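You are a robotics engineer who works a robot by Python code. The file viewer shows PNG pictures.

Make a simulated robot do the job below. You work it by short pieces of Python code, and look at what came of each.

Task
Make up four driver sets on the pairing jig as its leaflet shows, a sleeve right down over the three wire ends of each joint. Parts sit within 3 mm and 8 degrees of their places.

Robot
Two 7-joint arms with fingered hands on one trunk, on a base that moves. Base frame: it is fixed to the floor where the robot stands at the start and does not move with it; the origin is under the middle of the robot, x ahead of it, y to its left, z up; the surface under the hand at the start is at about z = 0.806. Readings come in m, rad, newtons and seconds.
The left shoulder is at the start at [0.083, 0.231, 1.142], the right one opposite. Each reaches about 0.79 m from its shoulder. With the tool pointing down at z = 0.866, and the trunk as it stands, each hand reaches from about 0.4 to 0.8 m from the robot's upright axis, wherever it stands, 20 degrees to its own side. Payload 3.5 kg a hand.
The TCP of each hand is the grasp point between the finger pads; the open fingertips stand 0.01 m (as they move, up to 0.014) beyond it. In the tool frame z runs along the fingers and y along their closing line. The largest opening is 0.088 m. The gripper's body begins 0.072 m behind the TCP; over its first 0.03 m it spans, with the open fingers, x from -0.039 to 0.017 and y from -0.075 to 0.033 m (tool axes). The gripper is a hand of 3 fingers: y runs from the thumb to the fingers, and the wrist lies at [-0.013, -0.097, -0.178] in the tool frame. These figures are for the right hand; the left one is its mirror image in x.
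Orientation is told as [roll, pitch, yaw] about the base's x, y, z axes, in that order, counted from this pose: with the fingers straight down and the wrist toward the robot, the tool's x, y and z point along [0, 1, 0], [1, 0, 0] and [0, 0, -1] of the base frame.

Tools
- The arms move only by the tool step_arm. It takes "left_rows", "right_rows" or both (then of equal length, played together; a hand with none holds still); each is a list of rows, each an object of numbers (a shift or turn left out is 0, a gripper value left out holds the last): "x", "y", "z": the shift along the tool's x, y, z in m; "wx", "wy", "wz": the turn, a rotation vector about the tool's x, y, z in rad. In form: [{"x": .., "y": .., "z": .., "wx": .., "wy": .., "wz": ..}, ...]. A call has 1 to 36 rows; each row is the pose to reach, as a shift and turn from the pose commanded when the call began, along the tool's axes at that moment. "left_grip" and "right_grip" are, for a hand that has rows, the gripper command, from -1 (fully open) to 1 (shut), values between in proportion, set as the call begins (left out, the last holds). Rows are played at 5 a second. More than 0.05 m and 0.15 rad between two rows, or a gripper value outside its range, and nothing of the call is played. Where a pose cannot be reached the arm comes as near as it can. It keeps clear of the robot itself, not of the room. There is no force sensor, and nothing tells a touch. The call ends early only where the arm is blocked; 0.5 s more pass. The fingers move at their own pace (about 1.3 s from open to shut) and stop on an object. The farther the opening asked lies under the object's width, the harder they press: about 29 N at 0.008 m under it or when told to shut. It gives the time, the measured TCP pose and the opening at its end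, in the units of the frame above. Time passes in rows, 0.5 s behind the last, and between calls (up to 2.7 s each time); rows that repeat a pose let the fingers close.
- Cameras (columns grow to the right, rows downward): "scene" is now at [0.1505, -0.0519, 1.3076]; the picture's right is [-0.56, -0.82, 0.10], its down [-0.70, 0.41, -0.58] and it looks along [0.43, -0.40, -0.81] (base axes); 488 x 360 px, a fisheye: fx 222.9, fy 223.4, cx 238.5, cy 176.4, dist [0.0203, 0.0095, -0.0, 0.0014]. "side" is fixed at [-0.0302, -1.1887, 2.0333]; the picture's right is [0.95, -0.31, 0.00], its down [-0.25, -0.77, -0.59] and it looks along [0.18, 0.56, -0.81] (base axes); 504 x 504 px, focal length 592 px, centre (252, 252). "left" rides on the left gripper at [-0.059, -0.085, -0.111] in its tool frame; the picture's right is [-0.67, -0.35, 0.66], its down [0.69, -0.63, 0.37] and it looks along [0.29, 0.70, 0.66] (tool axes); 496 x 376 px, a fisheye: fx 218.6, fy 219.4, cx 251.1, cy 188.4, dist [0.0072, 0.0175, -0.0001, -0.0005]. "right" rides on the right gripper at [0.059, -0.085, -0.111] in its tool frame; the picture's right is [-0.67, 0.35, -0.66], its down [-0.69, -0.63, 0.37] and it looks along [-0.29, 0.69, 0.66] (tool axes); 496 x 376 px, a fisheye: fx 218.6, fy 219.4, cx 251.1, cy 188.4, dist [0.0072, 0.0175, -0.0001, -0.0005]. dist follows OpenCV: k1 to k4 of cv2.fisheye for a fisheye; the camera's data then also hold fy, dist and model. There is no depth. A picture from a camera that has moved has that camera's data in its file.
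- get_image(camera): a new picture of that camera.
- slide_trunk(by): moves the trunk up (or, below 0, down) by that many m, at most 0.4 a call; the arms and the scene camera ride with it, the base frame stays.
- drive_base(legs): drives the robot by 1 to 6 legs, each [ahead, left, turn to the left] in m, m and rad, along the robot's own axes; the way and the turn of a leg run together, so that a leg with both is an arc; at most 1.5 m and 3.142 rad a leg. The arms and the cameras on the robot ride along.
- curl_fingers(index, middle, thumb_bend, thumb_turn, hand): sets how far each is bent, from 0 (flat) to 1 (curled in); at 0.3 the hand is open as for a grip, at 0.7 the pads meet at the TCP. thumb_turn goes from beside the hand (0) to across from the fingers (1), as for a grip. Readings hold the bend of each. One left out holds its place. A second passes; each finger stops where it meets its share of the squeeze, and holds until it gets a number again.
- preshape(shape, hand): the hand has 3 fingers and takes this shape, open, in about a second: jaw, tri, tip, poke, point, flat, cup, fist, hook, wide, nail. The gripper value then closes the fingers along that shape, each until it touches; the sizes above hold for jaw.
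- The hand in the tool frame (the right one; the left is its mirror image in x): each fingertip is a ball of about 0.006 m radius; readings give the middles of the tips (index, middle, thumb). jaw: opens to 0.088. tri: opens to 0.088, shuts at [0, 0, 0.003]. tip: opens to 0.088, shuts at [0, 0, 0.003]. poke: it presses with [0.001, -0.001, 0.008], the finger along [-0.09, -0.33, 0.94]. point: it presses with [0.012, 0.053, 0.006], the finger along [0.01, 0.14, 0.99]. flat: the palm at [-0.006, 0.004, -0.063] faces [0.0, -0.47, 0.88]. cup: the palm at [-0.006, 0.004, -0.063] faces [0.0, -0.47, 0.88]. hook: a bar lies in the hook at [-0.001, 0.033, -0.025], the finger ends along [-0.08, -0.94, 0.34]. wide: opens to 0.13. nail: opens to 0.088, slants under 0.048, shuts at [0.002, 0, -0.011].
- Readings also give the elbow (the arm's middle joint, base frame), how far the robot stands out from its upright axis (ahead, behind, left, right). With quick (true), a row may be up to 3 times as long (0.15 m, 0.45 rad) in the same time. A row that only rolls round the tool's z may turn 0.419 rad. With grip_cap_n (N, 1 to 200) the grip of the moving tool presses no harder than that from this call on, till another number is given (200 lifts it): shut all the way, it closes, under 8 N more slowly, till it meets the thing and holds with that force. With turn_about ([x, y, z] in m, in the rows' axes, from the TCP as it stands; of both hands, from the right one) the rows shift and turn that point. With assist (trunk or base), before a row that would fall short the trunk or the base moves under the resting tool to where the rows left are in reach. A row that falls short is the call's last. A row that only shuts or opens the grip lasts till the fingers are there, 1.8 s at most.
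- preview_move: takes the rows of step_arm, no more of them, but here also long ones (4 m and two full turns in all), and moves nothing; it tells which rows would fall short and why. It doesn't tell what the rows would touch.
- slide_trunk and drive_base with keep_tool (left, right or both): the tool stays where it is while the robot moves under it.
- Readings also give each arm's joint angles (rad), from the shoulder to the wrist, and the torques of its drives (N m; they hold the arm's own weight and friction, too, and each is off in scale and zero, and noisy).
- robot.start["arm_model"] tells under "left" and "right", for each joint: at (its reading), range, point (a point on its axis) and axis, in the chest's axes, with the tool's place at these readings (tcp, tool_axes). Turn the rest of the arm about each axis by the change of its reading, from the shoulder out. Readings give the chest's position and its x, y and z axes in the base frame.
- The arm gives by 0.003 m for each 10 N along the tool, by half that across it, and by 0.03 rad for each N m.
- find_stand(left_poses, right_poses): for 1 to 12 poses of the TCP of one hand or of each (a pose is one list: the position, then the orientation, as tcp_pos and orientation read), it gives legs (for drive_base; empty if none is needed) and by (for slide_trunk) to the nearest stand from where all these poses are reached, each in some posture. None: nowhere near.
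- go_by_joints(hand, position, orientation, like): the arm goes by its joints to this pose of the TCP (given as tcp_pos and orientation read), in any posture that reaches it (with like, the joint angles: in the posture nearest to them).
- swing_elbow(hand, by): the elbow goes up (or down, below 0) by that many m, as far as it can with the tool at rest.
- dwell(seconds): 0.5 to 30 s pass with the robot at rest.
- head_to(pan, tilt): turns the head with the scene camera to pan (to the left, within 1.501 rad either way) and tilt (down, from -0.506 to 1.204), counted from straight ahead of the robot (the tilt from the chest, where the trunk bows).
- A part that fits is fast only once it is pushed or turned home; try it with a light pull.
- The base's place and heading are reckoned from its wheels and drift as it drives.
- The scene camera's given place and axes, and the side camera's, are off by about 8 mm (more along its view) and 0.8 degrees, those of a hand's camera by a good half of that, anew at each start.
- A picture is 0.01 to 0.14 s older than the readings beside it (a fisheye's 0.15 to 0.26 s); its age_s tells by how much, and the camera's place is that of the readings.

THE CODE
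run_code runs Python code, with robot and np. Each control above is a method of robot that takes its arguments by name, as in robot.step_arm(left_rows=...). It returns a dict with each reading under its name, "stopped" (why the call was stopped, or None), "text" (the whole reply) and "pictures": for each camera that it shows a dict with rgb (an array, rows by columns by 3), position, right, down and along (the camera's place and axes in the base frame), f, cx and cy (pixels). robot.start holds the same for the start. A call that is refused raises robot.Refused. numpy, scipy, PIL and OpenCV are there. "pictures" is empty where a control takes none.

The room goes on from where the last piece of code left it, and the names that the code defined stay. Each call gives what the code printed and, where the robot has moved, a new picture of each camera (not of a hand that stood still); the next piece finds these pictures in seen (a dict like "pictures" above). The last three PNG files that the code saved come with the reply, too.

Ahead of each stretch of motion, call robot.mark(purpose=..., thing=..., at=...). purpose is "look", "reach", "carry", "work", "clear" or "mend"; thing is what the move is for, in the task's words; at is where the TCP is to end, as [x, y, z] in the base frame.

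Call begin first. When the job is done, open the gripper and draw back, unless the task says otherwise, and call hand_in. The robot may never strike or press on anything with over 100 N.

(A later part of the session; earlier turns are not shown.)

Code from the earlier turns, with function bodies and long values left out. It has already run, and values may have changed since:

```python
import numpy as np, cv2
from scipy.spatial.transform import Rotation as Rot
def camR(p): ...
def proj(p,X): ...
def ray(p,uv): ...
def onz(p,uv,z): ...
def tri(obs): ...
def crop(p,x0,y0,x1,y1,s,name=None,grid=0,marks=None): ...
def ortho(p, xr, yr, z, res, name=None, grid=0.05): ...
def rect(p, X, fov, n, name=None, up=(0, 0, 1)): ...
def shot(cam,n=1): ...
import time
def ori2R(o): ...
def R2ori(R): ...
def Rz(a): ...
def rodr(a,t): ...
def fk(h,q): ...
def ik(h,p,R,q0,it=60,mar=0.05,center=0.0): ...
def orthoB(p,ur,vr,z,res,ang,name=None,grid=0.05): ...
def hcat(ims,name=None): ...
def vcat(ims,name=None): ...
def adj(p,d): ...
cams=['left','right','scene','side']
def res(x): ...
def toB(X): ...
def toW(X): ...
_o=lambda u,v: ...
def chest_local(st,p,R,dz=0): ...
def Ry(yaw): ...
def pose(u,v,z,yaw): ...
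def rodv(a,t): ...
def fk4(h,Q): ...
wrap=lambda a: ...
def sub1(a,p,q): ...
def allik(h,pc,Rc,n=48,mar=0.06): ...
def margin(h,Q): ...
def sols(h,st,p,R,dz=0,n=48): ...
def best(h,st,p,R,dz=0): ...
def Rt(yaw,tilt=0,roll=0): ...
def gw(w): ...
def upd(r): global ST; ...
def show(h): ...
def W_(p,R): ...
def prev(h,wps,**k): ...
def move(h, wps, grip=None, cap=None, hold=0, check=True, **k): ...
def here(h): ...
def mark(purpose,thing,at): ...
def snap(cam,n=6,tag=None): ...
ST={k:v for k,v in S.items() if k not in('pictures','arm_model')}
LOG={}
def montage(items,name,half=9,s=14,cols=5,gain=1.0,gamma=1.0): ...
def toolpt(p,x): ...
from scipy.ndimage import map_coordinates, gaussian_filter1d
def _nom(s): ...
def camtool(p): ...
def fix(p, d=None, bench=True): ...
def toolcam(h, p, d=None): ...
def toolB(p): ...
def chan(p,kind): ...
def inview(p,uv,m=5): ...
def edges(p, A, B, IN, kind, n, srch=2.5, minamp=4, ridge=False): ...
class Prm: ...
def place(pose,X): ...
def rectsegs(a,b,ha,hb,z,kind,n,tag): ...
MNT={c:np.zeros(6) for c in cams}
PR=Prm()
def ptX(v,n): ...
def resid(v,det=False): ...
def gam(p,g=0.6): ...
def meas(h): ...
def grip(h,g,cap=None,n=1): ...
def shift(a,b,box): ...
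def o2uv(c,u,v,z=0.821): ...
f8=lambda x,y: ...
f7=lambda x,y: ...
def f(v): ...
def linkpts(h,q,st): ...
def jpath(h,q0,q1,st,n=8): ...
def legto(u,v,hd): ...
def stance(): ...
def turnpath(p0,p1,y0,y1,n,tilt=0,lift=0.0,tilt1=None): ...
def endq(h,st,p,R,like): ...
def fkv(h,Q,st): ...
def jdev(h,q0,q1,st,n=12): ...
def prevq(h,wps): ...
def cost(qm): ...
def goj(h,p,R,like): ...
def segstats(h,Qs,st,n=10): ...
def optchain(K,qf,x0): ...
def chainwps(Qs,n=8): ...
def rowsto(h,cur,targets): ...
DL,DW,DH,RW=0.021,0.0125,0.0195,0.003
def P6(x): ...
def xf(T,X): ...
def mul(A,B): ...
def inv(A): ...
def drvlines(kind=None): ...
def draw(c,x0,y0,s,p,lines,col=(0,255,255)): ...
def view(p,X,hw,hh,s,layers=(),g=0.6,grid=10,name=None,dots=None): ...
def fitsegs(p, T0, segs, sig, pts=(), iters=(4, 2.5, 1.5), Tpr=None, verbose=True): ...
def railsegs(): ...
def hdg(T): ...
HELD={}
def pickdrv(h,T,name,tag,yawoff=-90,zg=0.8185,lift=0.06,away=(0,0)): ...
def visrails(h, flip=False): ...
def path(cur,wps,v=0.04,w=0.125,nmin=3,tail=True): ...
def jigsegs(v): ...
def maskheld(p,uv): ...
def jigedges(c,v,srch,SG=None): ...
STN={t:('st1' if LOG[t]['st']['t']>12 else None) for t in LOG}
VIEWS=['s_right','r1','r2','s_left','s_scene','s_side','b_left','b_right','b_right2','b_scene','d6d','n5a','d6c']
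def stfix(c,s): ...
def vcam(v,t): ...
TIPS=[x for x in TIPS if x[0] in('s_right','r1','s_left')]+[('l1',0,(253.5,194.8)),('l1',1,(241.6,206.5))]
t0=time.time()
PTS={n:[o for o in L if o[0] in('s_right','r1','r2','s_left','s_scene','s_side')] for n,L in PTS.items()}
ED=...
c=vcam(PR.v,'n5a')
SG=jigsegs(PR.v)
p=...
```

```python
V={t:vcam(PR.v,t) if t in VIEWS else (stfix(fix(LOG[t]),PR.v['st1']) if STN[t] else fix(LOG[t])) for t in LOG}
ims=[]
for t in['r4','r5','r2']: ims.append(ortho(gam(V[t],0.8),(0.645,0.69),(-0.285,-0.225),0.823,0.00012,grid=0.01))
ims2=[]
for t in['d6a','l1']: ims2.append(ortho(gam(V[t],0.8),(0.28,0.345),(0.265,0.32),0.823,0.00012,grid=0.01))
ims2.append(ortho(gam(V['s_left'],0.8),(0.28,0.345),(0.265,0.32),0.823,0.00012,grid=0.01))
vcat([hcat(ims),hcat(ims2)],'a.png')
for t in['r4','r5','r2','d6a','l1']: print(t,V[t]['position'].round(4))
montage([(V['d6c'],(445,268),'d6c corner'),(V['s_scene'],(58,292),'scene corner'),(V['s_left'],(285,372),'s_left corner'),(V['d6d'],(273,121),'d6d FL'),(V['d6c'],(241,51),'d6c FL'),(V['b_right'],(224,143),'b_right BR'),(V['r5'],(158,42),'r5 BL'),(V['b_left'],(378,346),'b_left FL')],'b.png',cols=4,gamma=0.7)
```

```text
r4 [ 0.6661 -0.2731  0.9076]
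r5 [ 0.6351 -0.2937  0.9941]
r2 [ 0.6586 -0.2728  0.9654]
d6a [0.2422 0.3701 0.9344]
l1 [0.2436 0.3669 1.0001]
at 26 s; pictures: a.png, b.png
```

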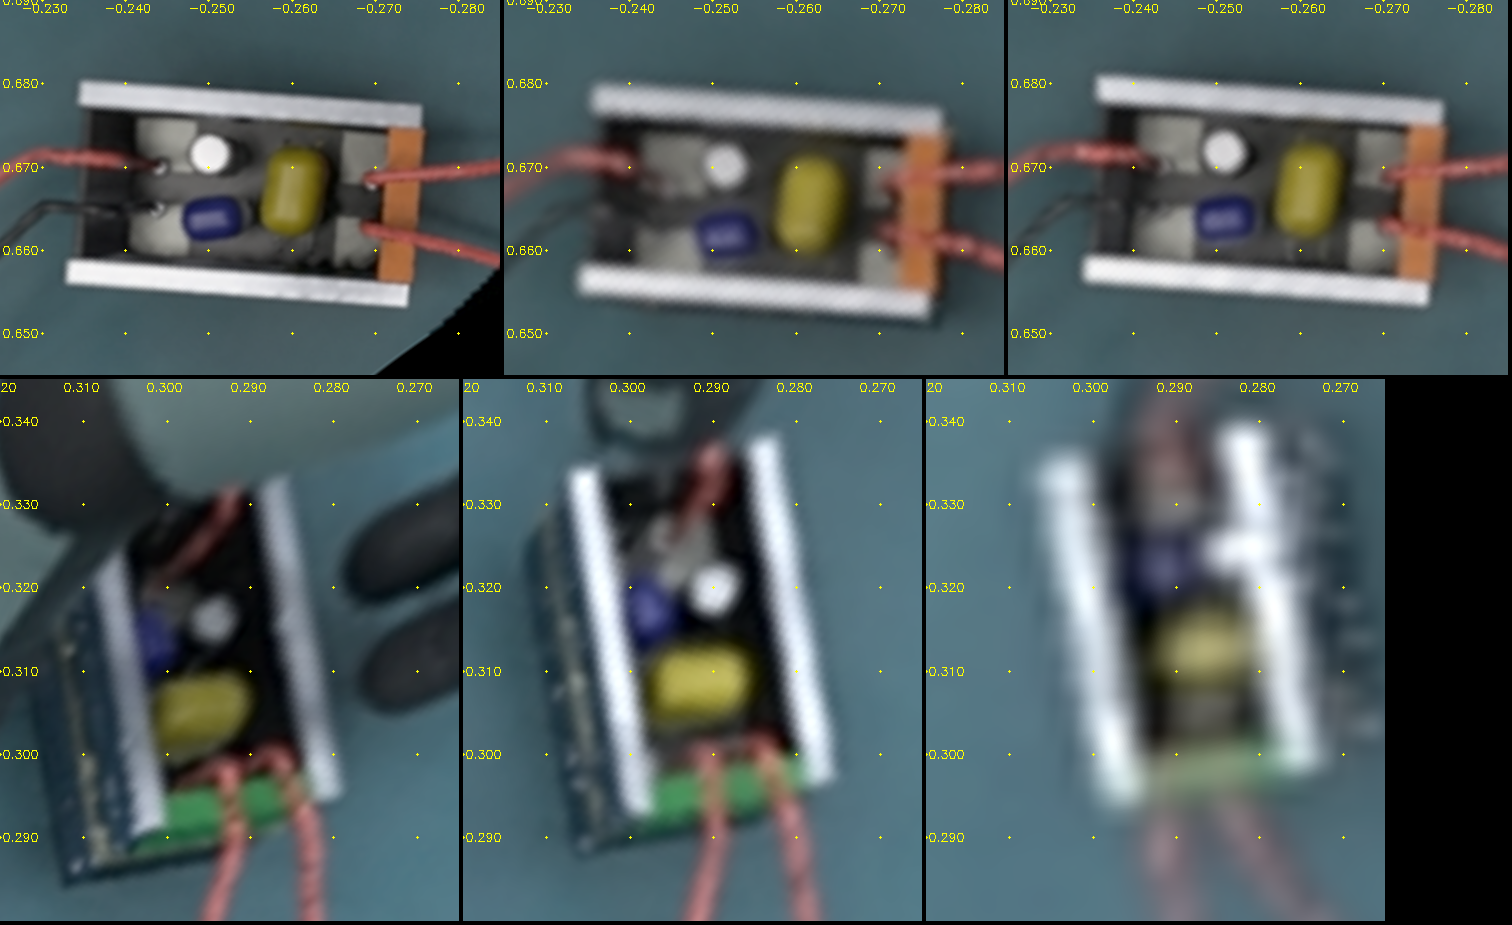

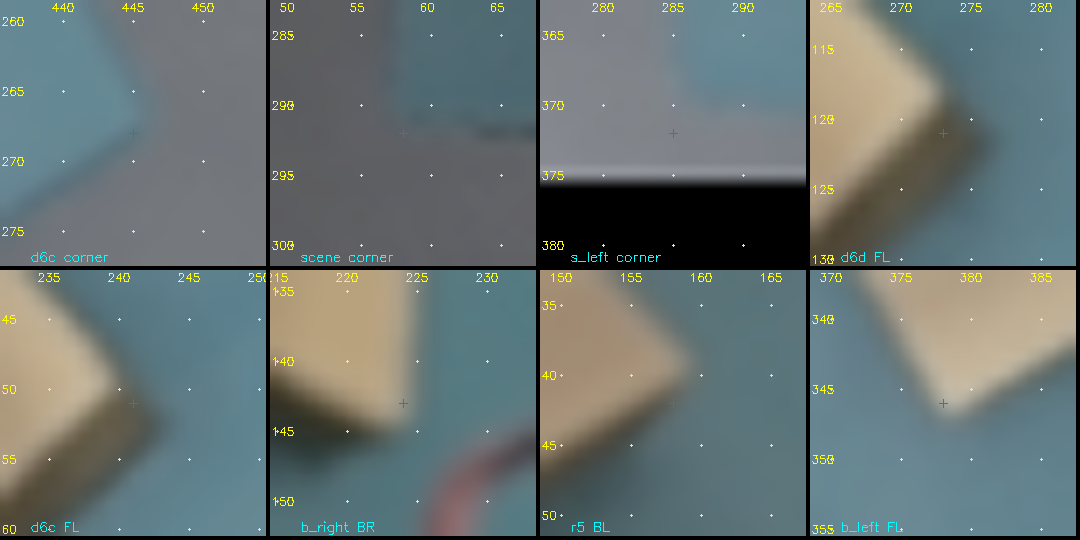

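```python
lib9=r'''
DH=0.018
_edges0=edges
def edges(p,A,B,IN,kind,n,srch=2.5,minamp=4,ridge=False):
    if kind!='C': return _edges0(p,A,B,IN,kind,n,srch,minamp,ridge)
    t=(np.arange(n)+.5)/n*0.84+0.08; X=A+np.outer(t,B-A); uv=proj(p,X); tg=proj(p,X+(B-A)*1e-3)-uv; tu=tg/np.linalg.norm(tg,axis=1)[:,None]; nr=np.stack([-tu[:,1],tu[:,0]],1)
    s=np.arange(-srch-1,srch+1.01,0.1); G=uv[:,None]+s[None,:,None]*nr[:,None]; g=0
    for ch in range(3):
        im=p['rgb'][...,ch].astype(np.float32); pr=np.mean([map_coordinates(im,[G[...,1]+k*tu[:,1:2],G[...,0]+k*tu[:,0:1]],order=1,mode='nearest') for k in(-1.5,-.75,0,.75,1.5)],0)
        g=g+(gaussian_filter1d(pr,7,axis=1,order=1,mode='nearest')*10)**2
    g=np.sqrt(g)[:,10:-10]; k=g.argmax(1); ok=inview(p,uv)&(g.max(1)>minamp)&(k>0)&(k<g.shape[1]-1)
    return t[ok],(uv+s[10:-10][k][:,None]*nr)[ok],nr[ok]
def heldsegs(h,flip=False):
    e=(-1 if h=='left' else 1)*(-1 if flip else 1); s=-1 if flip else 1
    return visrails(h,flip)+[((e*DL,s*DW,-DH),(e*0.004,s*DW,-DH),None,'C',6,0,6,0.4),((e*DL,s*DW,-DH),(e*DL,-s*0.008,-DH),None,'C',5,0,5,0.6),((e*DL,s*DW,-DH),(e*DL,s*DW,-0.002),None,'C',4,0,6,0.7)]
def tipmid(p):
    f=p['st'][p['cam']+'_fingertips']; return ((f[0][1]+f[1][1])/2+f[2][1])/2
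def fitheld(p,G0,sig=(.0012,.0003,.001,.03,.03,.015),flip=False,y=None,pts=()):
    q=toolcam(p['cam'],p); q['mask']=False; G0=(np.array([G0[0][0],-0.0006 if y is None else y,G0[0][2]]),G0[1])
    return fitsegs(q,G0,heldsegs(p['cam'],flip),list(sig),iters=(3,2,1.5),pts=pts)
def fitjig(p,near=0.3,hide=(),srch=(3,2,1.5),verbose=True,d0=None,extra=None):
    # the jig's pose (in bench axes as this picture's readings have them)
    c=fix(p); v=dict(PR.v); v['jig']=np.zeros(4); SG=jigsegs(v); T0=JT if d0 is None else d0
    Q=Prm(); Q.add('d',np.zeros(6),[.006,.006,.004,.004,.004,.01]); Q.add('b',0.2,0.3); o=np.array([-0.15,0,0.]); o[1]=np.clip(xf(inv(T0),toolB(p)[0])[1],-.2,.2); ow=xf(T0,o)
    def mk(d): R=Rot.from_rotvec(d[3:]).as_matrix(); return (R@(T0[0]-ow)+ow+d[:3],R@T0[1])
    def f(v): return (((proj(c,xf(mk(v['d']),XX))-UV)*NR).sum(1)-v['b']*BL)/SS
    for sr in srch:
        T=mk(Q.v['d']); D=[]
        for i,s in enumerate(SG):
            A,B,IN=[xf(T,x) for x in s[:3]]; dist=np.linalg.norm((A+B)/2-c['position'])
            if (dist>near and not 12<=i<16) or (i>=16 and (i-16)//4 in hide): continue
            t,uv,nr=edges(c,A,B,IN,s[3],s[4]*2,srch=sr); k=maskheld(p,uv)
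            if extra is not None: k&=extra(uv)
            if k.any(): D.append((s[0]+np.outer(t[k],s[1]-s[0]),uv[k],nr[k],np.full(k.sum(),s[5]=='lab'),np.full(k.sum(),0.35 if dist<0.22 else 0.7)))
        XX,UV,NR,BL,SS=[np.concatenate([d[i] for d in D]) for i in range(5)]; Q.solve(f)
    e=f(Q.v)*SS
    if verbose: print('jig n',len(e),'mad %.2f'%(1.48*np.median(abs(e))),'d',np.r_[Q.v['d'][:3]*1e3,np.degrees(Q.v['d'][3:])].round(2),'sd',np.r_[Q.sd['d'][:3]*1e3,np.degrees(Q.sd['d'][3:])].round(2))
    return mk(Q.v['d']),UV
def stb(k): return (2.5-k)*PR.v['P'][0]
def nestT(k,kind): return (np.array([PR.v['nest'][0],stb(k)+(1 if kind=='g' else -1)*PR.v['nest'][1],DH]),np.eye(3))
def jiglines(T):
    v=dict(PR.v); return [xf(T,[s[0],s[1]]) for s in jigsegs(v)]
def relerr(A,B):
    E=mul(inv(B),A); return np.r_[E[0]*1e3,np.degrees(Rot.from_matrix(E[1]).as_euler('xyz'))].round(2)
'''
open('lib9.py','w').write(lib9); exec(lib9)
j=PR.v['jig']; s1=PR.v['st1']; o=np.array([0.3,-0.25,0]); JT=(Rz(-s1[2])@(j[:3]-o-[s1[0],s1[1],0])+o,Rz(j[3]-s1[2]))
p=LOG['n5a']; GL0=(np.array([-0.0015,-0.0006,-0.0028]),np.diag([1,-1,-1.]))
for t in['d6c','d6d','n5a']:
    G,uv=fitheld(LOG[t],GL0); print(t,G[0].round(4))
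J,uj=fitjig(p); Tw=mul(toolB(p),G); print('driver vs nest',relerr(Tw,mul(J,nestT(3,'g'))))
c=fix(p); view(c,Tw[0]-[0,0,0.02],55,50,10,[([xf(Tw,l) for l in drvlines()],(0,255,255)),(jiglines(J),(255,128,0))],name='a.png',dots=np.vstack([uv,uj]))
```

```text
fit n 34 rms/sig 0.65 d(mm,deg) [ 0.66 -0.53 -0.05  3.71  0.19  0.25] sd [0.21 0.36 0.47 0.53 0.66 0.53]
d6c [-0.0008 -0.0011 -0.0028]
fit n 35 rms/sig 0.70 d(mm,deg) [ 1.18 -0.71  0.71  2.73  0.44  0.6 ] sd [0.22 0.4  0.52 0.52 0.67 0.55]
d6d [-0.0003 -0.0013 -0.0021]
fit n 36 rms/sig 0.63 d(mm,deg) [ 1.84  0.04  1.86  3.06  0.76 -0.02] sd [0.18 0.26 0.37 0.52 0.67 0.48]
n5a [ 0.0003 -0.0006 -0.0009]
jig n 236 mad 0.15 d [ 1.18  0.1  -0.85 -0.1  -0.06  0.04] sd [0.06 0.04 0.13 0.07 0.06 0.03]
driver vs nest [ 1.56  0.93 36.29  3.37 -1.02 -0.24]
at 26 s; pictures: a.png
```

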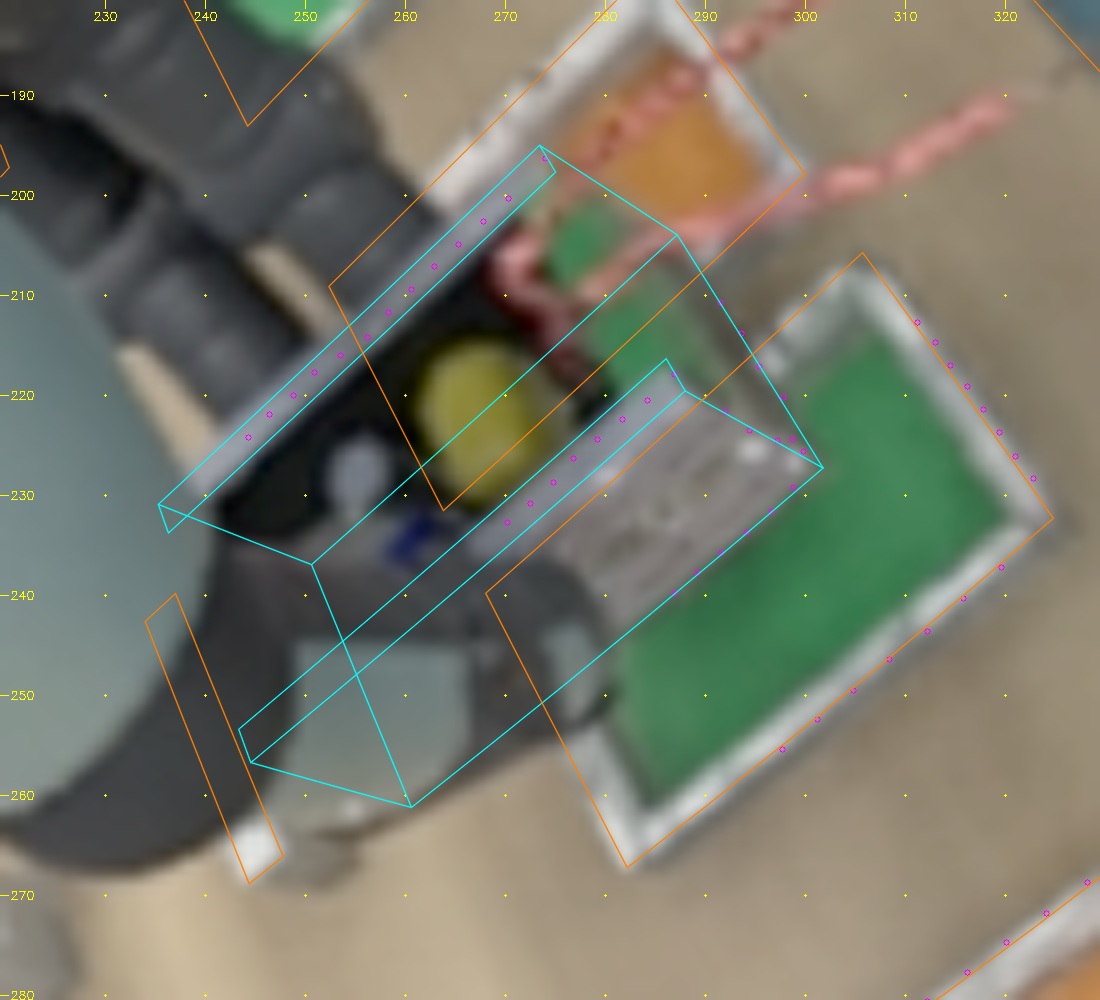

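```python
for DW,DH in[(0.0125,0.0195),(0.0122,0.019),(0.012,0.019),(0.012,0.018),(0.0122,0.020)]:
    print(DW,DH)
    for t,G0 in(('d6c',GL0),('r4',(np.array([0.002,0,-0.004]),Rt(77.2,-13).T@Rz(np.radians(167.2))))):
        G,uv=fitheld(LOG[t],G0,sig=(.002,.0003,.002,.05,.05,.03),y=-0.0004); print('   ',G[0].round(4),'top z',mul(toolB(LOG[t]),G)[0][2].round(4))
```

```text
0.0125 0.0195
fit n 34 rms/sig 0.53 d(mm,deg) [ 1.24  0.09  1.03  2.23  0.6  -0.61] sd [0.19 0.26 0.36 0.49 0.72 0.61]
    [-0.0003 -0.0003 -0.0018] top z 0.8203
fit n 25 rms/sig 0.57 d(mm,deg) [-2.16  0.01  0.41  0.99  2.19  0.09] sd [0.33 0.28 0.34 0.53 1.1  0.89]
    [-0.0002 -0.0004 -0.0036] top z 0.822
0.0122 0.019
fit n 34 rms/sig 0.58 d(mm,deg) [ 0.87 -0.55  0.14  2.2   0.55  0.35] sd [0.22 0.4  0.52 0.52 0.7  0.62]
    [-0.0006 -0.001  -0.0027] top z 0.8211
fit n 25 rms/sig 0.70 d(mm,deg) [-2.04 -0.1   0.22 -0.18  2.51 -0.55] sd [0.35 0.3  0.37 0.55 1.12 0.93]
    [-0.     -0.0005 -0.0038] top z 0.8222
0.012 0.019
fit n 34 rms/sig 0.65 d(mm,deg) [ 0.63 -1.16 -0.68  1.83  0.6   0.59] sd [0.24 0.52 0.66 0.53 0.7  0.64]
    [-0.0009 -0.0016 -0.0035] top z 0.822
fit n 26 rms/sig 0.77 d(mm,deg) [-1.94 -0.13  0.14 -1.06  2.75 -0.82] sd [0.35 0.31 0.38 0.56 1.16 0.94]
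    [ 0.0001 -0.0005 -0.0039] top z 0.8222
0.012 0.018
fit n 30 rms/sig 0.57 d(mm,deg) [ 1.12  0.09  1.1  -0.84 -0.49  0.26] sd [0.2  0.29 0.4  0.67 0.78 0.62]
    [-0.0004 -0.0003 -0.0017] top z 0.8202
fit n 25 rms/sig 1.00 d(mm,deg) [-1.3  -0.15 -0.15 -0.86  3.31 -2.14] sd [0.8  0.31 0.46 0.58 1.73 1.85]
    [ 0.0007 -0.0005 -0.0042] top z 0.8224
0.0122 0.02
fit n 34 rms/sig 0.50 d(mm,deg) [ 1.19 -0.09  0.76  1.2   0.82 -0.27] sd [0.19 0.26 0.35 0.49 0.69 0.59]
    [-0.0003 -0.0005 -0.002 ] top z 0.8205
fit n 26 rms/sig 0.49 d(mm,deg) [-2.06 -0.08  0.24 -0.29  2.62 -0.55] sd [0.32 0.28 0.34 0.53 1.09 0.87]
    [-0.0001 -0.0005 -0.0038] top z 0.8222
at 26 s; pictures: none, as the robot has not moved
```

```python
DL,DW,DH=0.0206,0.0122,0.0197
def aim(h,p,G,Tgoal):
    # tool pose that puts the held thing (G in tool axes) at Tgoal
    return mul(Tgoal,inv(G))
def up(T,dz): return (T[0]+[0,0,dz],T[1])
def level(G,G0,k=0.5):
    w=Rot.from_matrix(G[1]@G0[1].T).as_rotvec(); w[:2]*=k; return (G[0],Rot.from_rotvec(w).as_matrix()@G0[1])
def drvcheck(h,tag,k,kind,G0,hide=(),name='a.png',flip=False):
    p=snap(h,12,tag); p['held']=True
    G,uv=fitheld(p,G0,flip=flip); J,uj=fitjig(p,hide=hide); Tw=mul(toolB(p),G); N=mul(J,nestT(k,kind)); print('G',G[0].round(4),'driver vs nest',relerr(Tw,N))
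    if name: view(fix(p),Tw[0]-[0,0,0.015],50,45,9,[([xf(Tw,l) for l in drvlines()],(0,255,255)),(jiglines(J),(255,128,0))],name=name,dots=np.vstack([uv,uj]))
    return p,G,J,N
p,G,J,N=drvcheck('left','n5a2',3,'g',GL0,name=None)
Gl=level(G,GL0); tg=aim('left',p,Gl,up(N,0.0095)); print(tg[0],np.degrees(R2ori(tg[1])))
r=move('left',[(tg[0]+[0,0,0.008],tg[1]),tg],v=0.012)
p,G,J,N=drvcheck('left','n5b',3,'g',GL0)
```

```text
fit n 36 rms/sig 0.78 d(mm,deg) [ 1.81  0.32  2.23  0.55  1.21 -0.27] sd [0.2  0.33 0.44 0.51 0.66 0.49]
jig n 236 mad 0.15 d [ 1.17  0.1  -0.84 -0.1  -0.06  0.03] sd [0.06 0.04 0.13 0.07 0.06 0.03]
G [ 0.0003 -0.0003 -0.0006] driver vs nest [ 1.540e+00  6.500e-01  3.422e+01  8.500e-01 -1.480e+00  3.000e-02]
[ 0.30615857 -0.28124442  0.8407213 ] [ -0.55072025  -0.37619291 -90.11120619]
left bench [ 0.3063 -0.2804  0.8408] rpy [ -0.3  -0.4 -90.1] open 0.0204 q [1.33, 0.14, -1.18, 1.55, 1.45, -1.21, 0.34] elb [0.29 0.11 1.  ]
fit n 35 rms/sig 1.22 d(mm,deg) [ 0.9   0.27  2.6   0.54 -3.9   1.85] sd [0.25 0.33 0.45 0.55 0.94 0.74]
jig n 220 mad 0.19 d [ 1.53  0.4  -2.51 -0.01 -0.1   0.08] sd [0.05 0.05 0.12 0.06 0.05 0.03]
G [-0.0006 -0.0003 -0.0002] driver vs nest [-1.05  0.67 10.91  0.05  4.28 -2.14]
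at 27 s; pictures: scene, left, side, a.png
```

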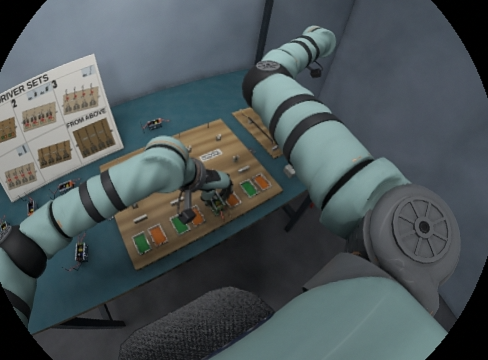

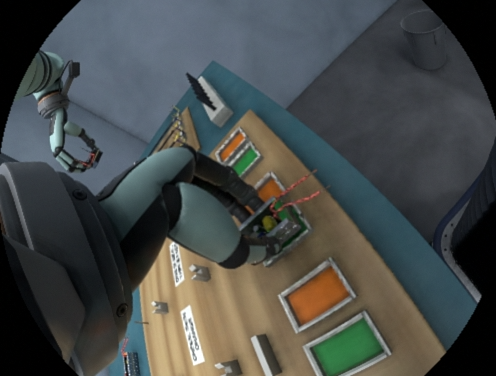

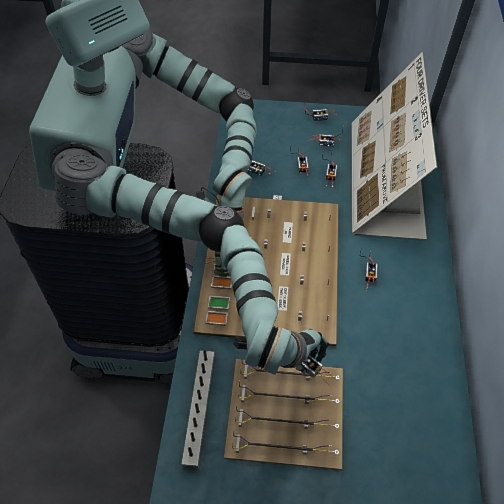

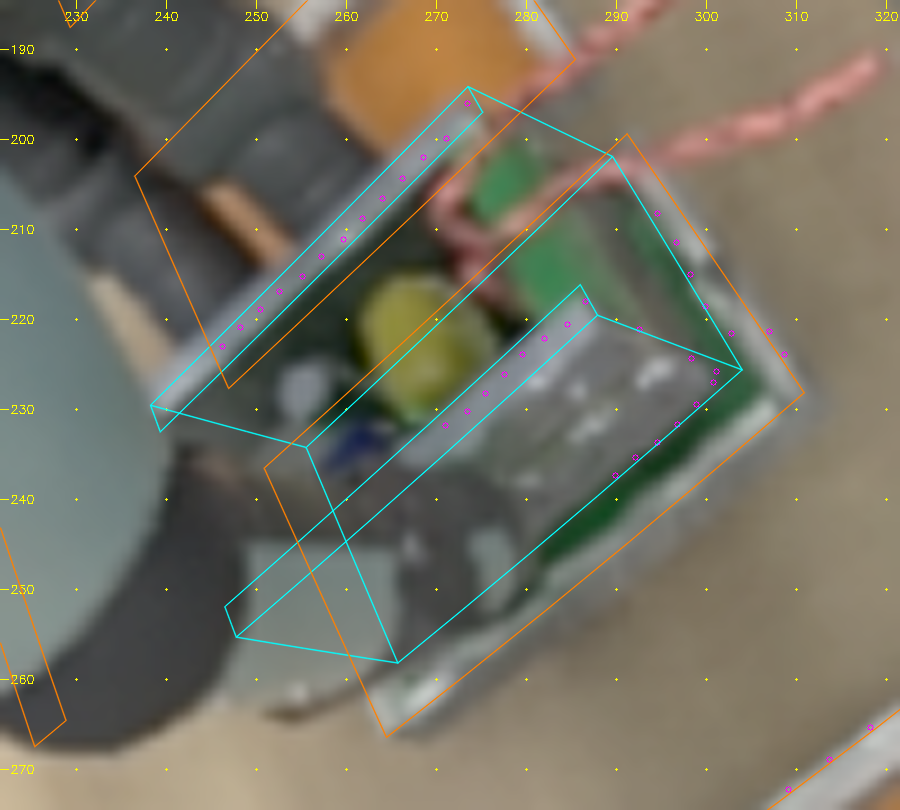

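```python
print(shift(LOG['n5a2']['rgb'],p['rgb'],(254,212,280,232)))
Gl=(Gl[0]+[0,0,0.0004],Gl[1]); print(relerr(mul(toolB(p),Gl),N))
tg=aim('left',p,Gl,up(N,-0.0005)); cur=here('left'); print((tg[0]-cur[0]).round(4))
r=move('left',[(tg[0]+[0,0,0.007],tg[1]),tg],v=0.005)
p=snap('left',12,'n5c'); p['held']=True; J,uj=fitjig(p); N=mul(J,nestT(3,'g')); print(relerr(mul(toolB(p),Gl),N)); print(shift(LOG['n5b']['rgb'],p['rgb'],(254,212,280,232)))
view(fix(p),N[0]-[0,0,0.01],50,45,10,[([xf(N,l) for l in drvlines()],(0,255,255))],name='a.png')
```

```text
(array([-0.12, -0.08], dtype=float32), 0.95)
[-0.14  0.61 10.88 -0.13 -0.22 -0.  ]
[ 0.0002 -0.0006 -0.0114]
left bench [ 0.306  -0.2824  0.8303] rpy [ -0.8  -0.2 -90. ] open 0.0207 q [1.32, 0.13, -1.19, 1.52, 1.44, -1.19, 0.32] elb [0.29 0.1  1.  ]
jig n 215 mad 0.16 d [ 1.13 -1.09 -1.4  -0.14 -0.11  0.08] sd [0.05 0.05 0.11 0.06 0.05 0.03]
[-0.1  -0.02 -0.72  0.2   0.27  0.04]
(array([-0.25, -0.34], dtype=float32), 0.956)
at 28 s; pictures: scene, left, side, a.png
```

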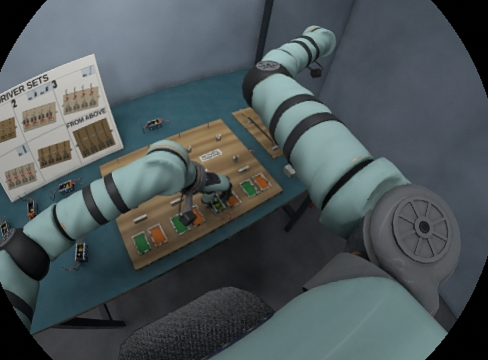

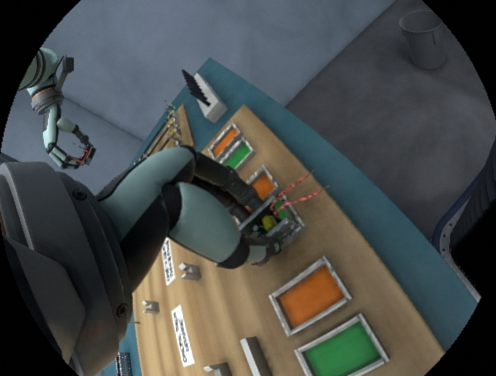

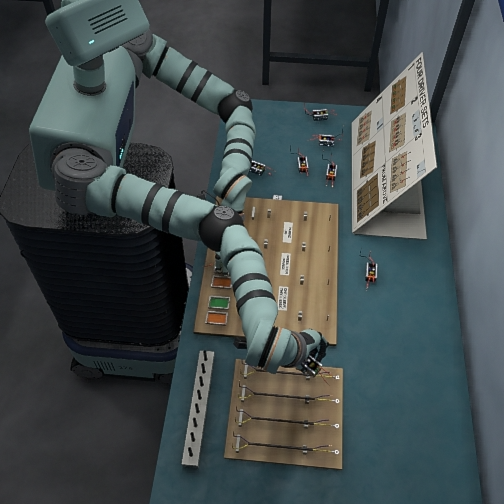

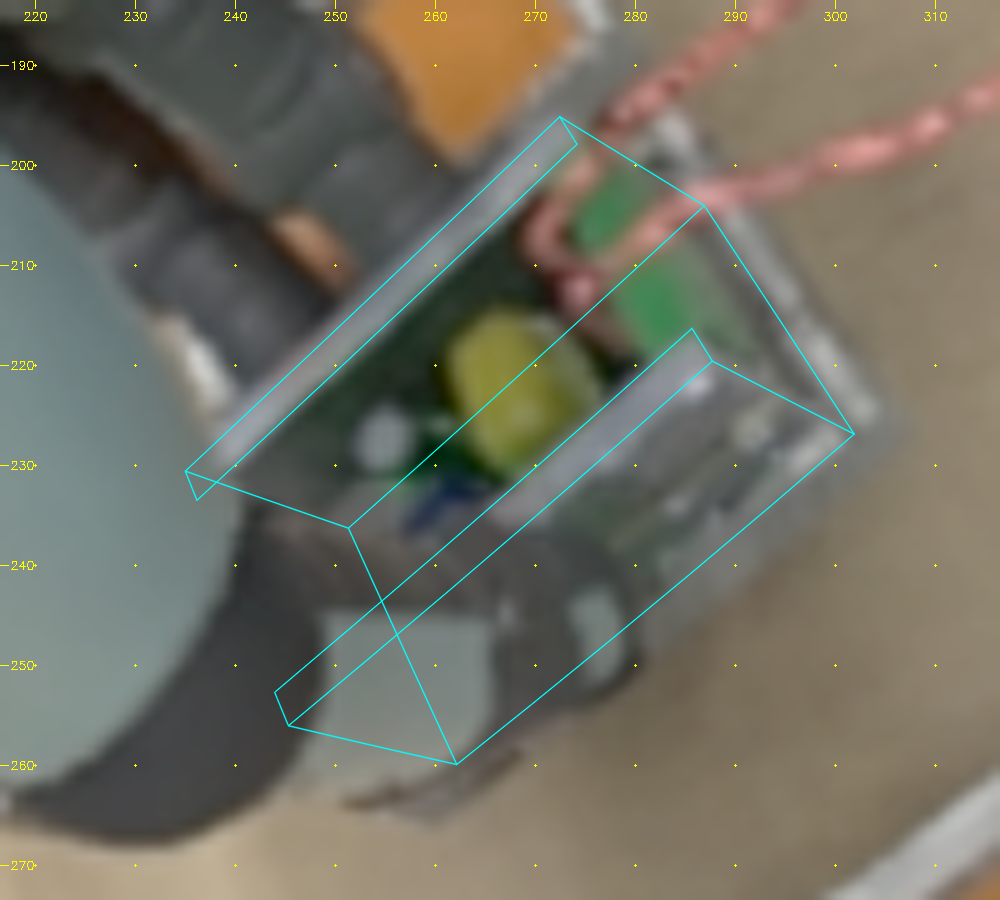

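```python
pg,Rg=here('left'); mark('clear','green driver in the third nest',pg+[0,0,0.05])
grip('left',gw(0.034))
g5=np.array([0.3535,0.0715,0.8185])
r=move('left',[(pg+[0,0,0.03],Rg),(pg+[0,0.015,0.055],Rg)],v=0.028,tail=True)
p=snap('left',12,'n5d'); J,uj=fitjig(p,hide=(6,)); N=mul(J,nestT(3,'g')); c=fix(p); c['mask']=False
T,uv=fitsegs(c,N,railsegs(),[.003,.003,.0004,.005,.005,.03]); print('seated',relerr(T,N))
view(c,N[0]+[0.012,0,0],65,55,8,[([xf(N,l) for l in drvlines()],(0,255,255))],name='a.png',dots=uv)
p1,_=here('left')
wp=[([0.32,-0.1,0.895],Rt(-97)),(g5+[0,0,0.07],Rt(-107.3)),(g5,Rt(-107.3))]+turnpath(g5+[0,0,0.07],[0.306,-0.08,0.875],-107.3,-270,6,0,0.02)+[([0.306,-0.08,0.83],Rt(-270))]
print(prevq('left',wp))
g1=np.array([0.526,0.308,0.8185])
print(prevq('left',wp+[([0.306,-0.08,0.89],Rt(-270)),(g1+[0,0,0.07],Rt(-255.6)),(g1,Rt(-255.6))]))
```

```text
left bench [ 0.3057 -0.2811  0.8282] rpy [ -0.9  -0.1 -90.1] open 0.0338 q [1.32, 0.13, -1.2, 1.52, 1.44, -1.19, 0.32] elb [0.29 0.1  0.99]
[[-0.0048, 0.0231, 0.0029], [0.009, 0.0229, 0.0029], [0.0, -0.0246, 0.0035]]
left bench [ 0.3072 -0.2674  0.8861] rpy [ -0.8  -0.1 -90. ] open 0.0342 q [1.42, 0.2, -1.14, 1.64, 1.56, -1.28, 0.41] elb [0.31 0.11 1.03]
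jig n 241 mad 0.13 d [ 1.72  0.49 -1.17  0.15  0.05  0.12] sd [0.06 0.05 0.14 0.08 0.06 0.03]
fit n 27 rms/sig 0.81 d(mm,deg) [ 0.28  0.11  0.35 -0.09 -0.13 -1.32] sd [0.35 0.29 0.47 0.28 0.3  0.55]
seated [ 0.28  0.11  0.35 -0.09 -0.13 -1.32]
(41, 21, 'every row is in reach')
(65, 33, 'left hand would fall short: row 32, 33 (row 32: joint 6, 7 at its end (1 is at the shoulder); short by 0.029 m and 0.0 rad; another posture of the arm reaches the last pose; with assist the robot looks for a place from which the rows are in reach)')
at 31 s; pictures: scene, left, side, a.png
```

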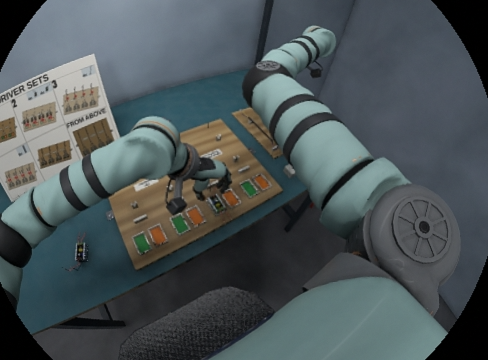

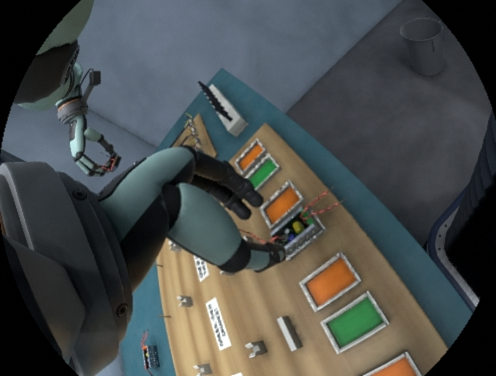

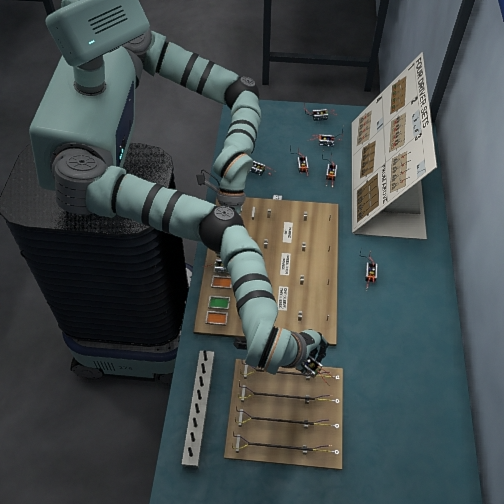

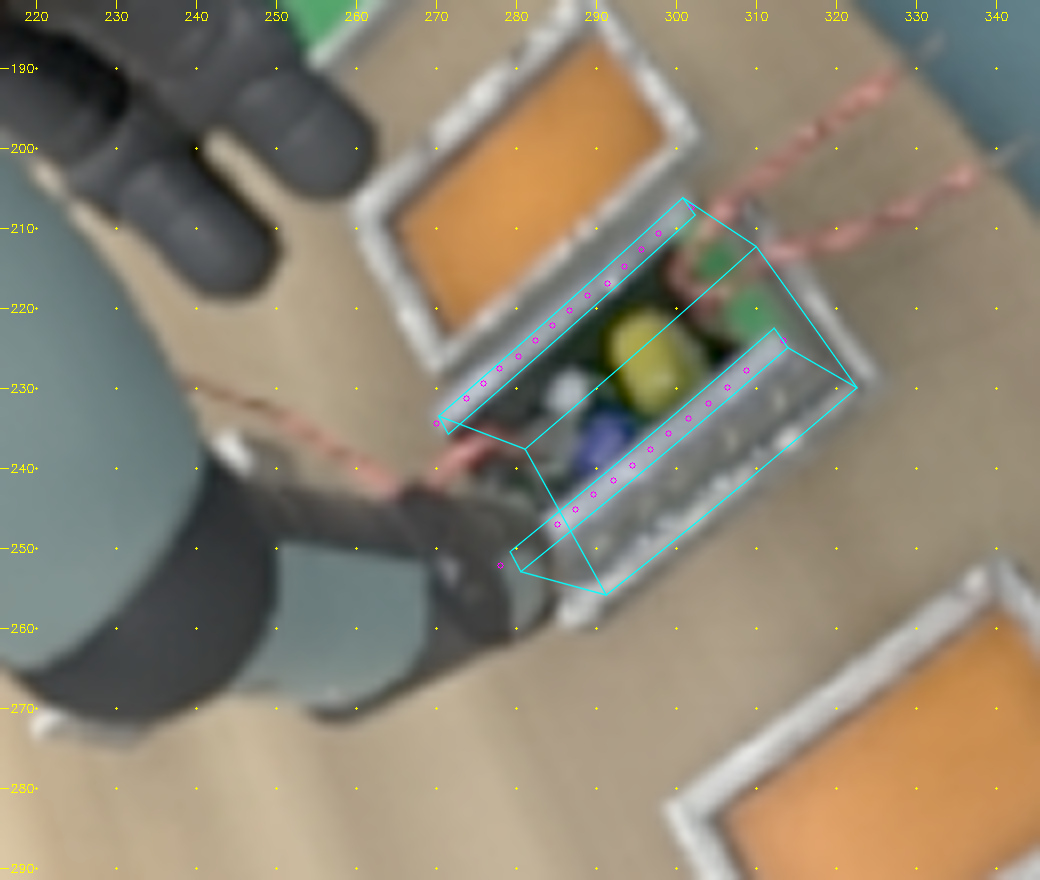

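```python
n1=np.array([0.306,-0.08,0.83]); n3=np.array([0.306,-0.18,0.83]); U=np.array([0,0,1.])
wp=[([0.36,-0.05,0.90],Rt(-85)),(g1+0.07*U,Rt(-75.6)),(g1,Rt(-75.6)),(g1+0.07*U,Rt(-75.6)),([0.4,0.2,0.9],Rt(-115)),([0.33,0.08,0.9],Rt(-170)),([0.31,-0.02,0.895],Rt(-230)),(n1+0.045*U,Rt(-270)),(n1,Rt(-270))]
print(prevq('left',wp))
wp2=wp+[(n1+0.06*U,Rt(-270)),(g5+0.07*U,Rt(-287.3)),(g5,Rt(-287.3))]
print(prevq('left',wp2))
wp3=wp2+[(g5+0.07*U,Rt(-287.3)),([0.32,0.04,0.9],Rt(-230)),([0.31,0.0,0.9],Rt(-170)),([0.31,-0.1,0.89],Rt(-115)),(n3+0.045*U,Rt(-90)),(n3,Rt(-90))]
print(prevq('left',wp3))
```

```text
(57, 29, 'every row is in reach')
(71, 36, 'every row is in reach')
(108, 36, 'every row is in reach')
at 31 s; pictures: scene, side
```

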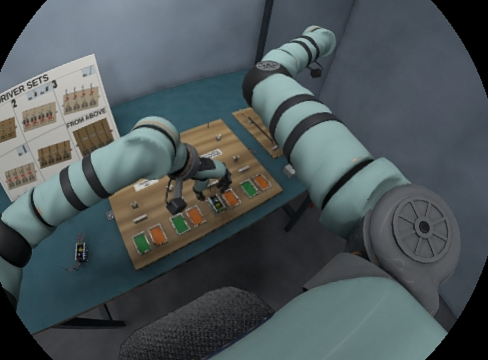

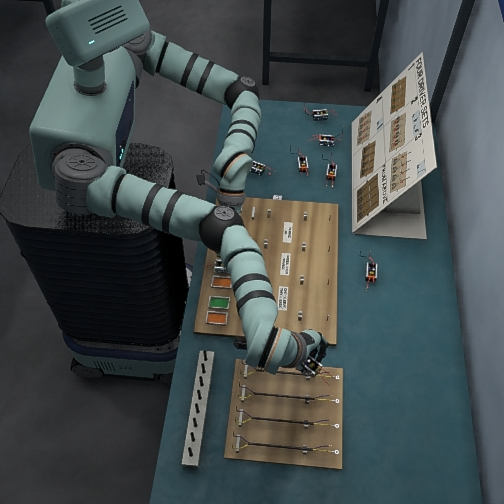

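```python
pr=snap('right',8,'r6'); print(shift(LOG['b_right2']['rgb'],pr['rgb'],(228,195,262,238)),shift(LOG['r4']['rgb'],pr['rgb'],(228,195,262,238)),ST['right_opening'])
mark('reach','green driver by the leaflet',g1)
r=move('left',[([0.36,-0.05,0.90],Rt(-85)),(g1+0.065*U,Rt(-75.6))],grip=gw(0.046))
def finddrv(h,tag,p0,hd,name='a.png'):
    p=snap(h,10,tag); p['mask']=False; c=fix(p)
    T,uv=fitsegs(c,(np.r_[p0[:2],0.8227],Rz(np.radians(hd))),railsegs(),[.01,.01,.0008,1e-4,1e-4,.1],iters=(6,4,2.5,1.5)); print(T[0].round(4),round(hdg(T),1))
    view(c,T[0],50,42,7,[([xf(T,l) for l in drvlines()],(0,255,255))],name=name,dots=uv); return T
T=finddrv('left','d1',g1,194.4)
```

```text
(array([-0.35,  0.16], dtype=float32), 0.967) (array([-0.76,  1.38], dtype=float32), 0.86) 0.0209
left bench [0.524  0.3084 0.881 ] rpy [  0.1  -0.4 -75.5] open 0.0442 q [1.09, 1.09, -0.7, 0.93, 2.46, -1.72, -0.84] elb [0.22 0.38 1.07]
fit n 28 rms/sig 0.39 d(mm,deg) [-2.8   2.27  0.47 -0.   -0.   -1.25] sd [0.36 0.3  0.7  0.01 0.01 0.45]
[0.5232 0.3103 0.8232] -166.9
at 35 s; pictures: scene, left, side, a.png
```

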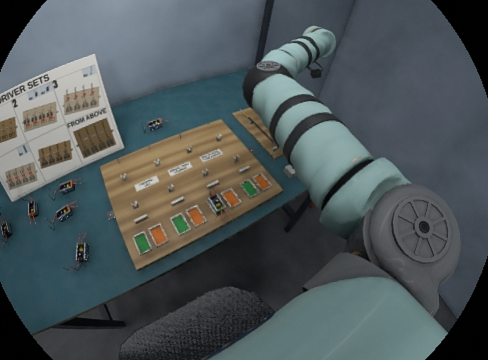

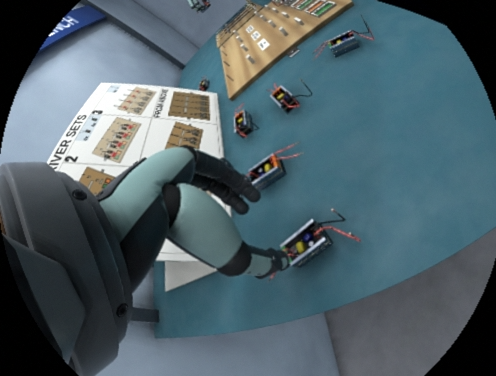

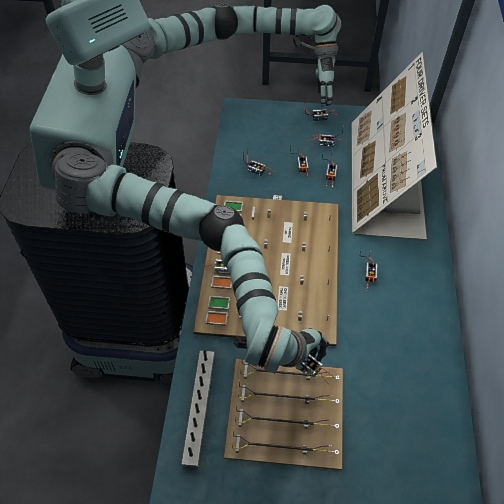

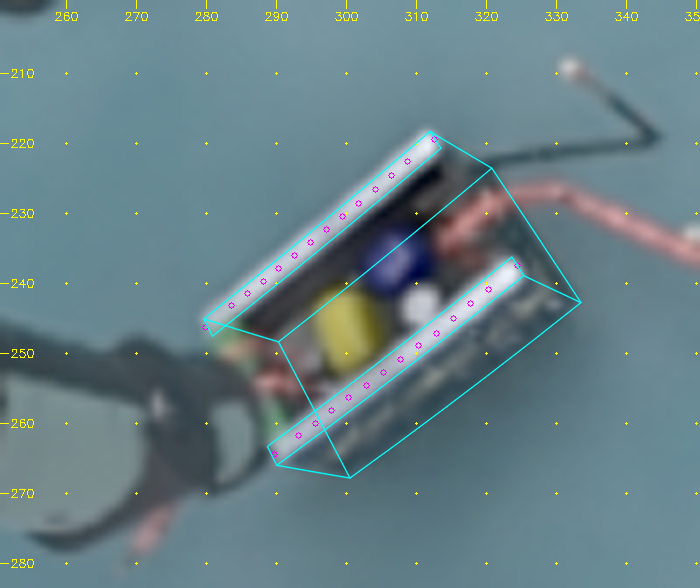

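```python
def pickdrv(h,T,name,tag,yawoff=-90,dz=-0.0042):
    flip=yawoff>0; yaw=hdg(T)+yawoff; Rg=Rt(yaw); pg=T[0]+[0,0,dz]
    mark('reach',name,pg); move(h,[(pg+[0,0,0.022],Rg),(pg,Rg)],v=0.022)
    p=snap(h,8,tag+'a'); p['mask']=False; c=fix(p)
    T1,uv=fitsegs(c,T,heldsegs(h,flip),[.003,.003,.0012,1e-4,1e-4,.01],iters=(4,2.5,1.5)); G=mul(inv(toolB(p)),T1); print('in tool before closing',G[0].round(4))
    if abs(G[0][1])>0.004 or abs(G[0][0])>0.005 or not -0.0065<G[0][2]<-0.001:
        view(c,T1[0],55,50,9,[([xf(T1,l) for l in drvlines()],(0,255,255))],name='a.png',dots=uv); raise RuntimeError('check')
    grip(h,gw(0.012),cap=10); HELD[h]=(G[0],np.diag([-1,1,-1.]) if flip else np.diag([1,-1,-1.]))
    return here(h)
def lookheld(h,tag,flip=False,name='b.png'):
    p=snap(h,10,tag); p['held']=True; G,uv=fitheld(p,HELD[h],flip=flip,sig=(.0012,.0003,.0015,.02,.03,.015)); print('G',G[0].round(4))
    view(toolcam(h,p),G[0]+[0,0,0.008],45,40,7,[([xf(G,l) for l in drvlines()],(0,255,255))],name=name,dots=uv); return G
pg,Rg=pickdrv('left',T,'green driver by the leaflet','d1',yawoff=90)
mark('carry','green driver by the leaflet',n1)
r=move('left',[(pg+0.035*U,Rg),(pg+[-0.015,-0.015,0.075],Rt(-82)),([0.4,0.2,0.9],Rt(-115)),([0.33,0.08,0.9],Rt(-170)),([0.31,-0.02,0.895],Rt(-230)),(n1+0.036*U,Rt(-270))],w=0.14)
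G=lookheld('left','n1a',True)
p=LOG['n1a']; J,uj=fitjig(p); N=mul(J,nestT(1,'g')); print(relerr(mul(toolB(p),G),N))
view(fix(p),N[0],100,80,5,[(jiglines(J),(255,128,0))],name='a.png',dots=uj)
```

```text
left bench [0.5243 0.3108 0.8179] rpy [  0.1   0.1 -76.8] open 0.0442 q [1.04, 0.98, -0.69, 0.79, 2.39, -1.68, -1.0] elb [0.23 0.36 1.04]
fit n 35 rms/sig 0.64 d(mm,deg) [ 1.33  0.82 -1.66 -0.   -0.    0.34] sd [0.32 0.41 0.59 0.01 0.01 0.4 ]
in tool before closing [ 0.0003 -0.0003 -0.0036]
left bench [0.5243 0.3106 0.818 ] rpy [  0.1   0.1 -76.8] open 0.0224 q [1.04, 0.98, -0.69, 0.79, 2.39, -1.68, -1.0] elb [0.23 0.36 1.04]
[[-0.0051, 0.0174, 0.0023], [0.0103, 0.0174, 0.0035], [0.0007, -0.0158, 0.0015]]
left bench [ 0.3048 -0.0792  0.8674] rpy [-0.1  0.3 89.9] open 0.0223 q [1.83, 0.26, -1.62, 1.7, 2.59, -2.34, -2.05] elb [0.32 0.1  1.15]
fit n 35 rms/sig 0.81 d(mm,deg) [ 0.14  1.13  0.64 -0.71  0.73 -2.1 ] sd [0.24 0.52 0.64 0.51 0.68 0.63]
G [ 0.0004  0.0005 -0.003 ]
jig n 172 mad 0.29 d [ 0.72  2.04 -2.2  -0.12 -0.12  0.15] sd [0.05 0.04 0.2  0.13 0.08 0.04]
[-1.1   0.04 39.88  0.51  0.7   1.74]
at 44 s; pictures: scene, left, side, b.png, a.png
```

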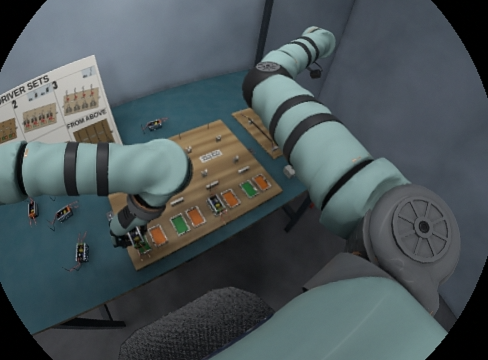

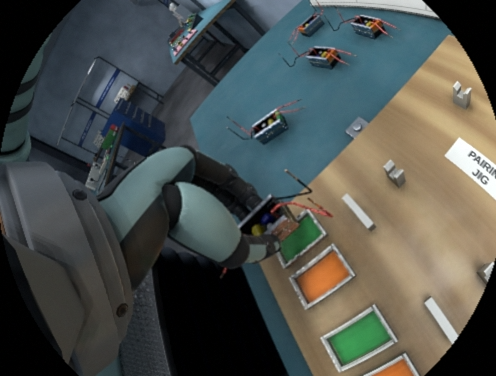

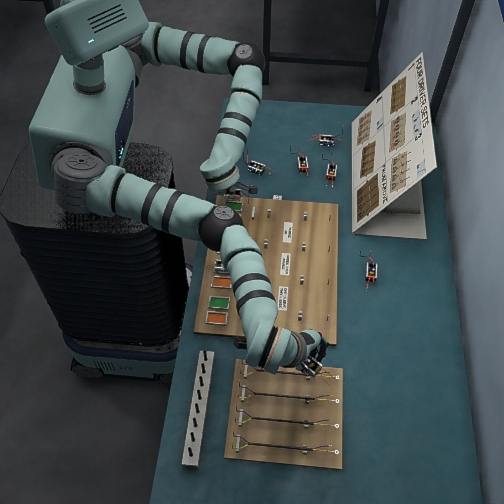

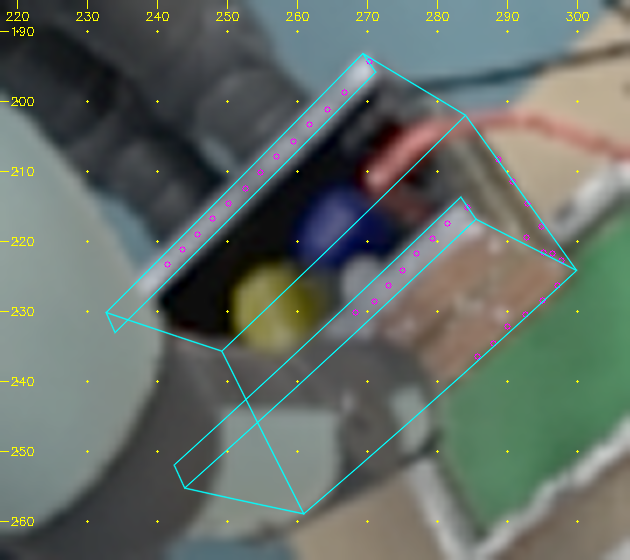

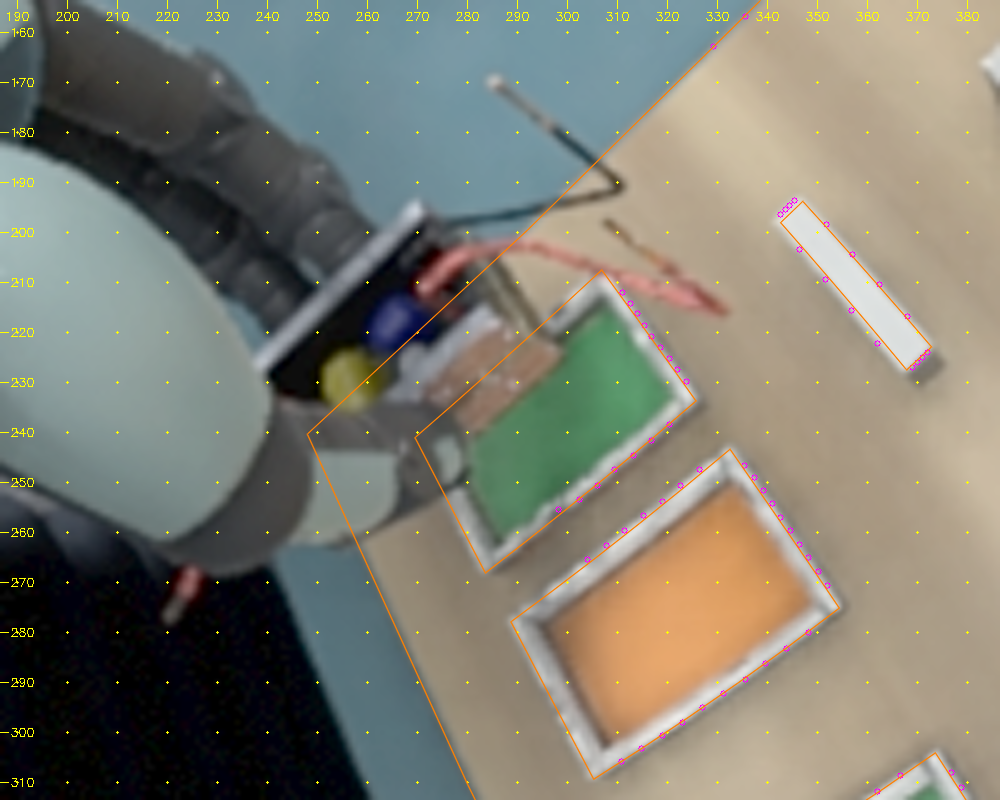

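```python
montage([(LOG['d1'],(332,209),'d1 kt'),(LOG['d1'],(344.5,219),'d1 kb'),(LOG['d1'],(349.5,233),'d1 rt'),(LOG['d1'],(360,240),'d1 rb'),
 (LOG['n1a'],(285.5,170),'n1a kt'),(LOG['n1a'],(311,190.3),'kb'),(LOG['n1a'],(308,198),'rt'),(LOG['n1a'],(331.5,216),'rb'),
 (LOG['r6'],(254,151),'r6 kt'),(LOG['r6'],(213,167),'kb'),(LOG['r6'],(266,132),'rt'),(LOG['r6'],(229,148),'rb'),
 (LOG['d1a'],(286,168),'d1a kt'),(LOG['d1a'],(311,189),'kb'),(LOG['d1a'],(308,197),'rt'),(LOG['d1a'],(331,214),'rb')],'a.png',half=7,s=16,cols=4,gamma=0.7)
```

```text
at 44 s; pictures: a.png
```

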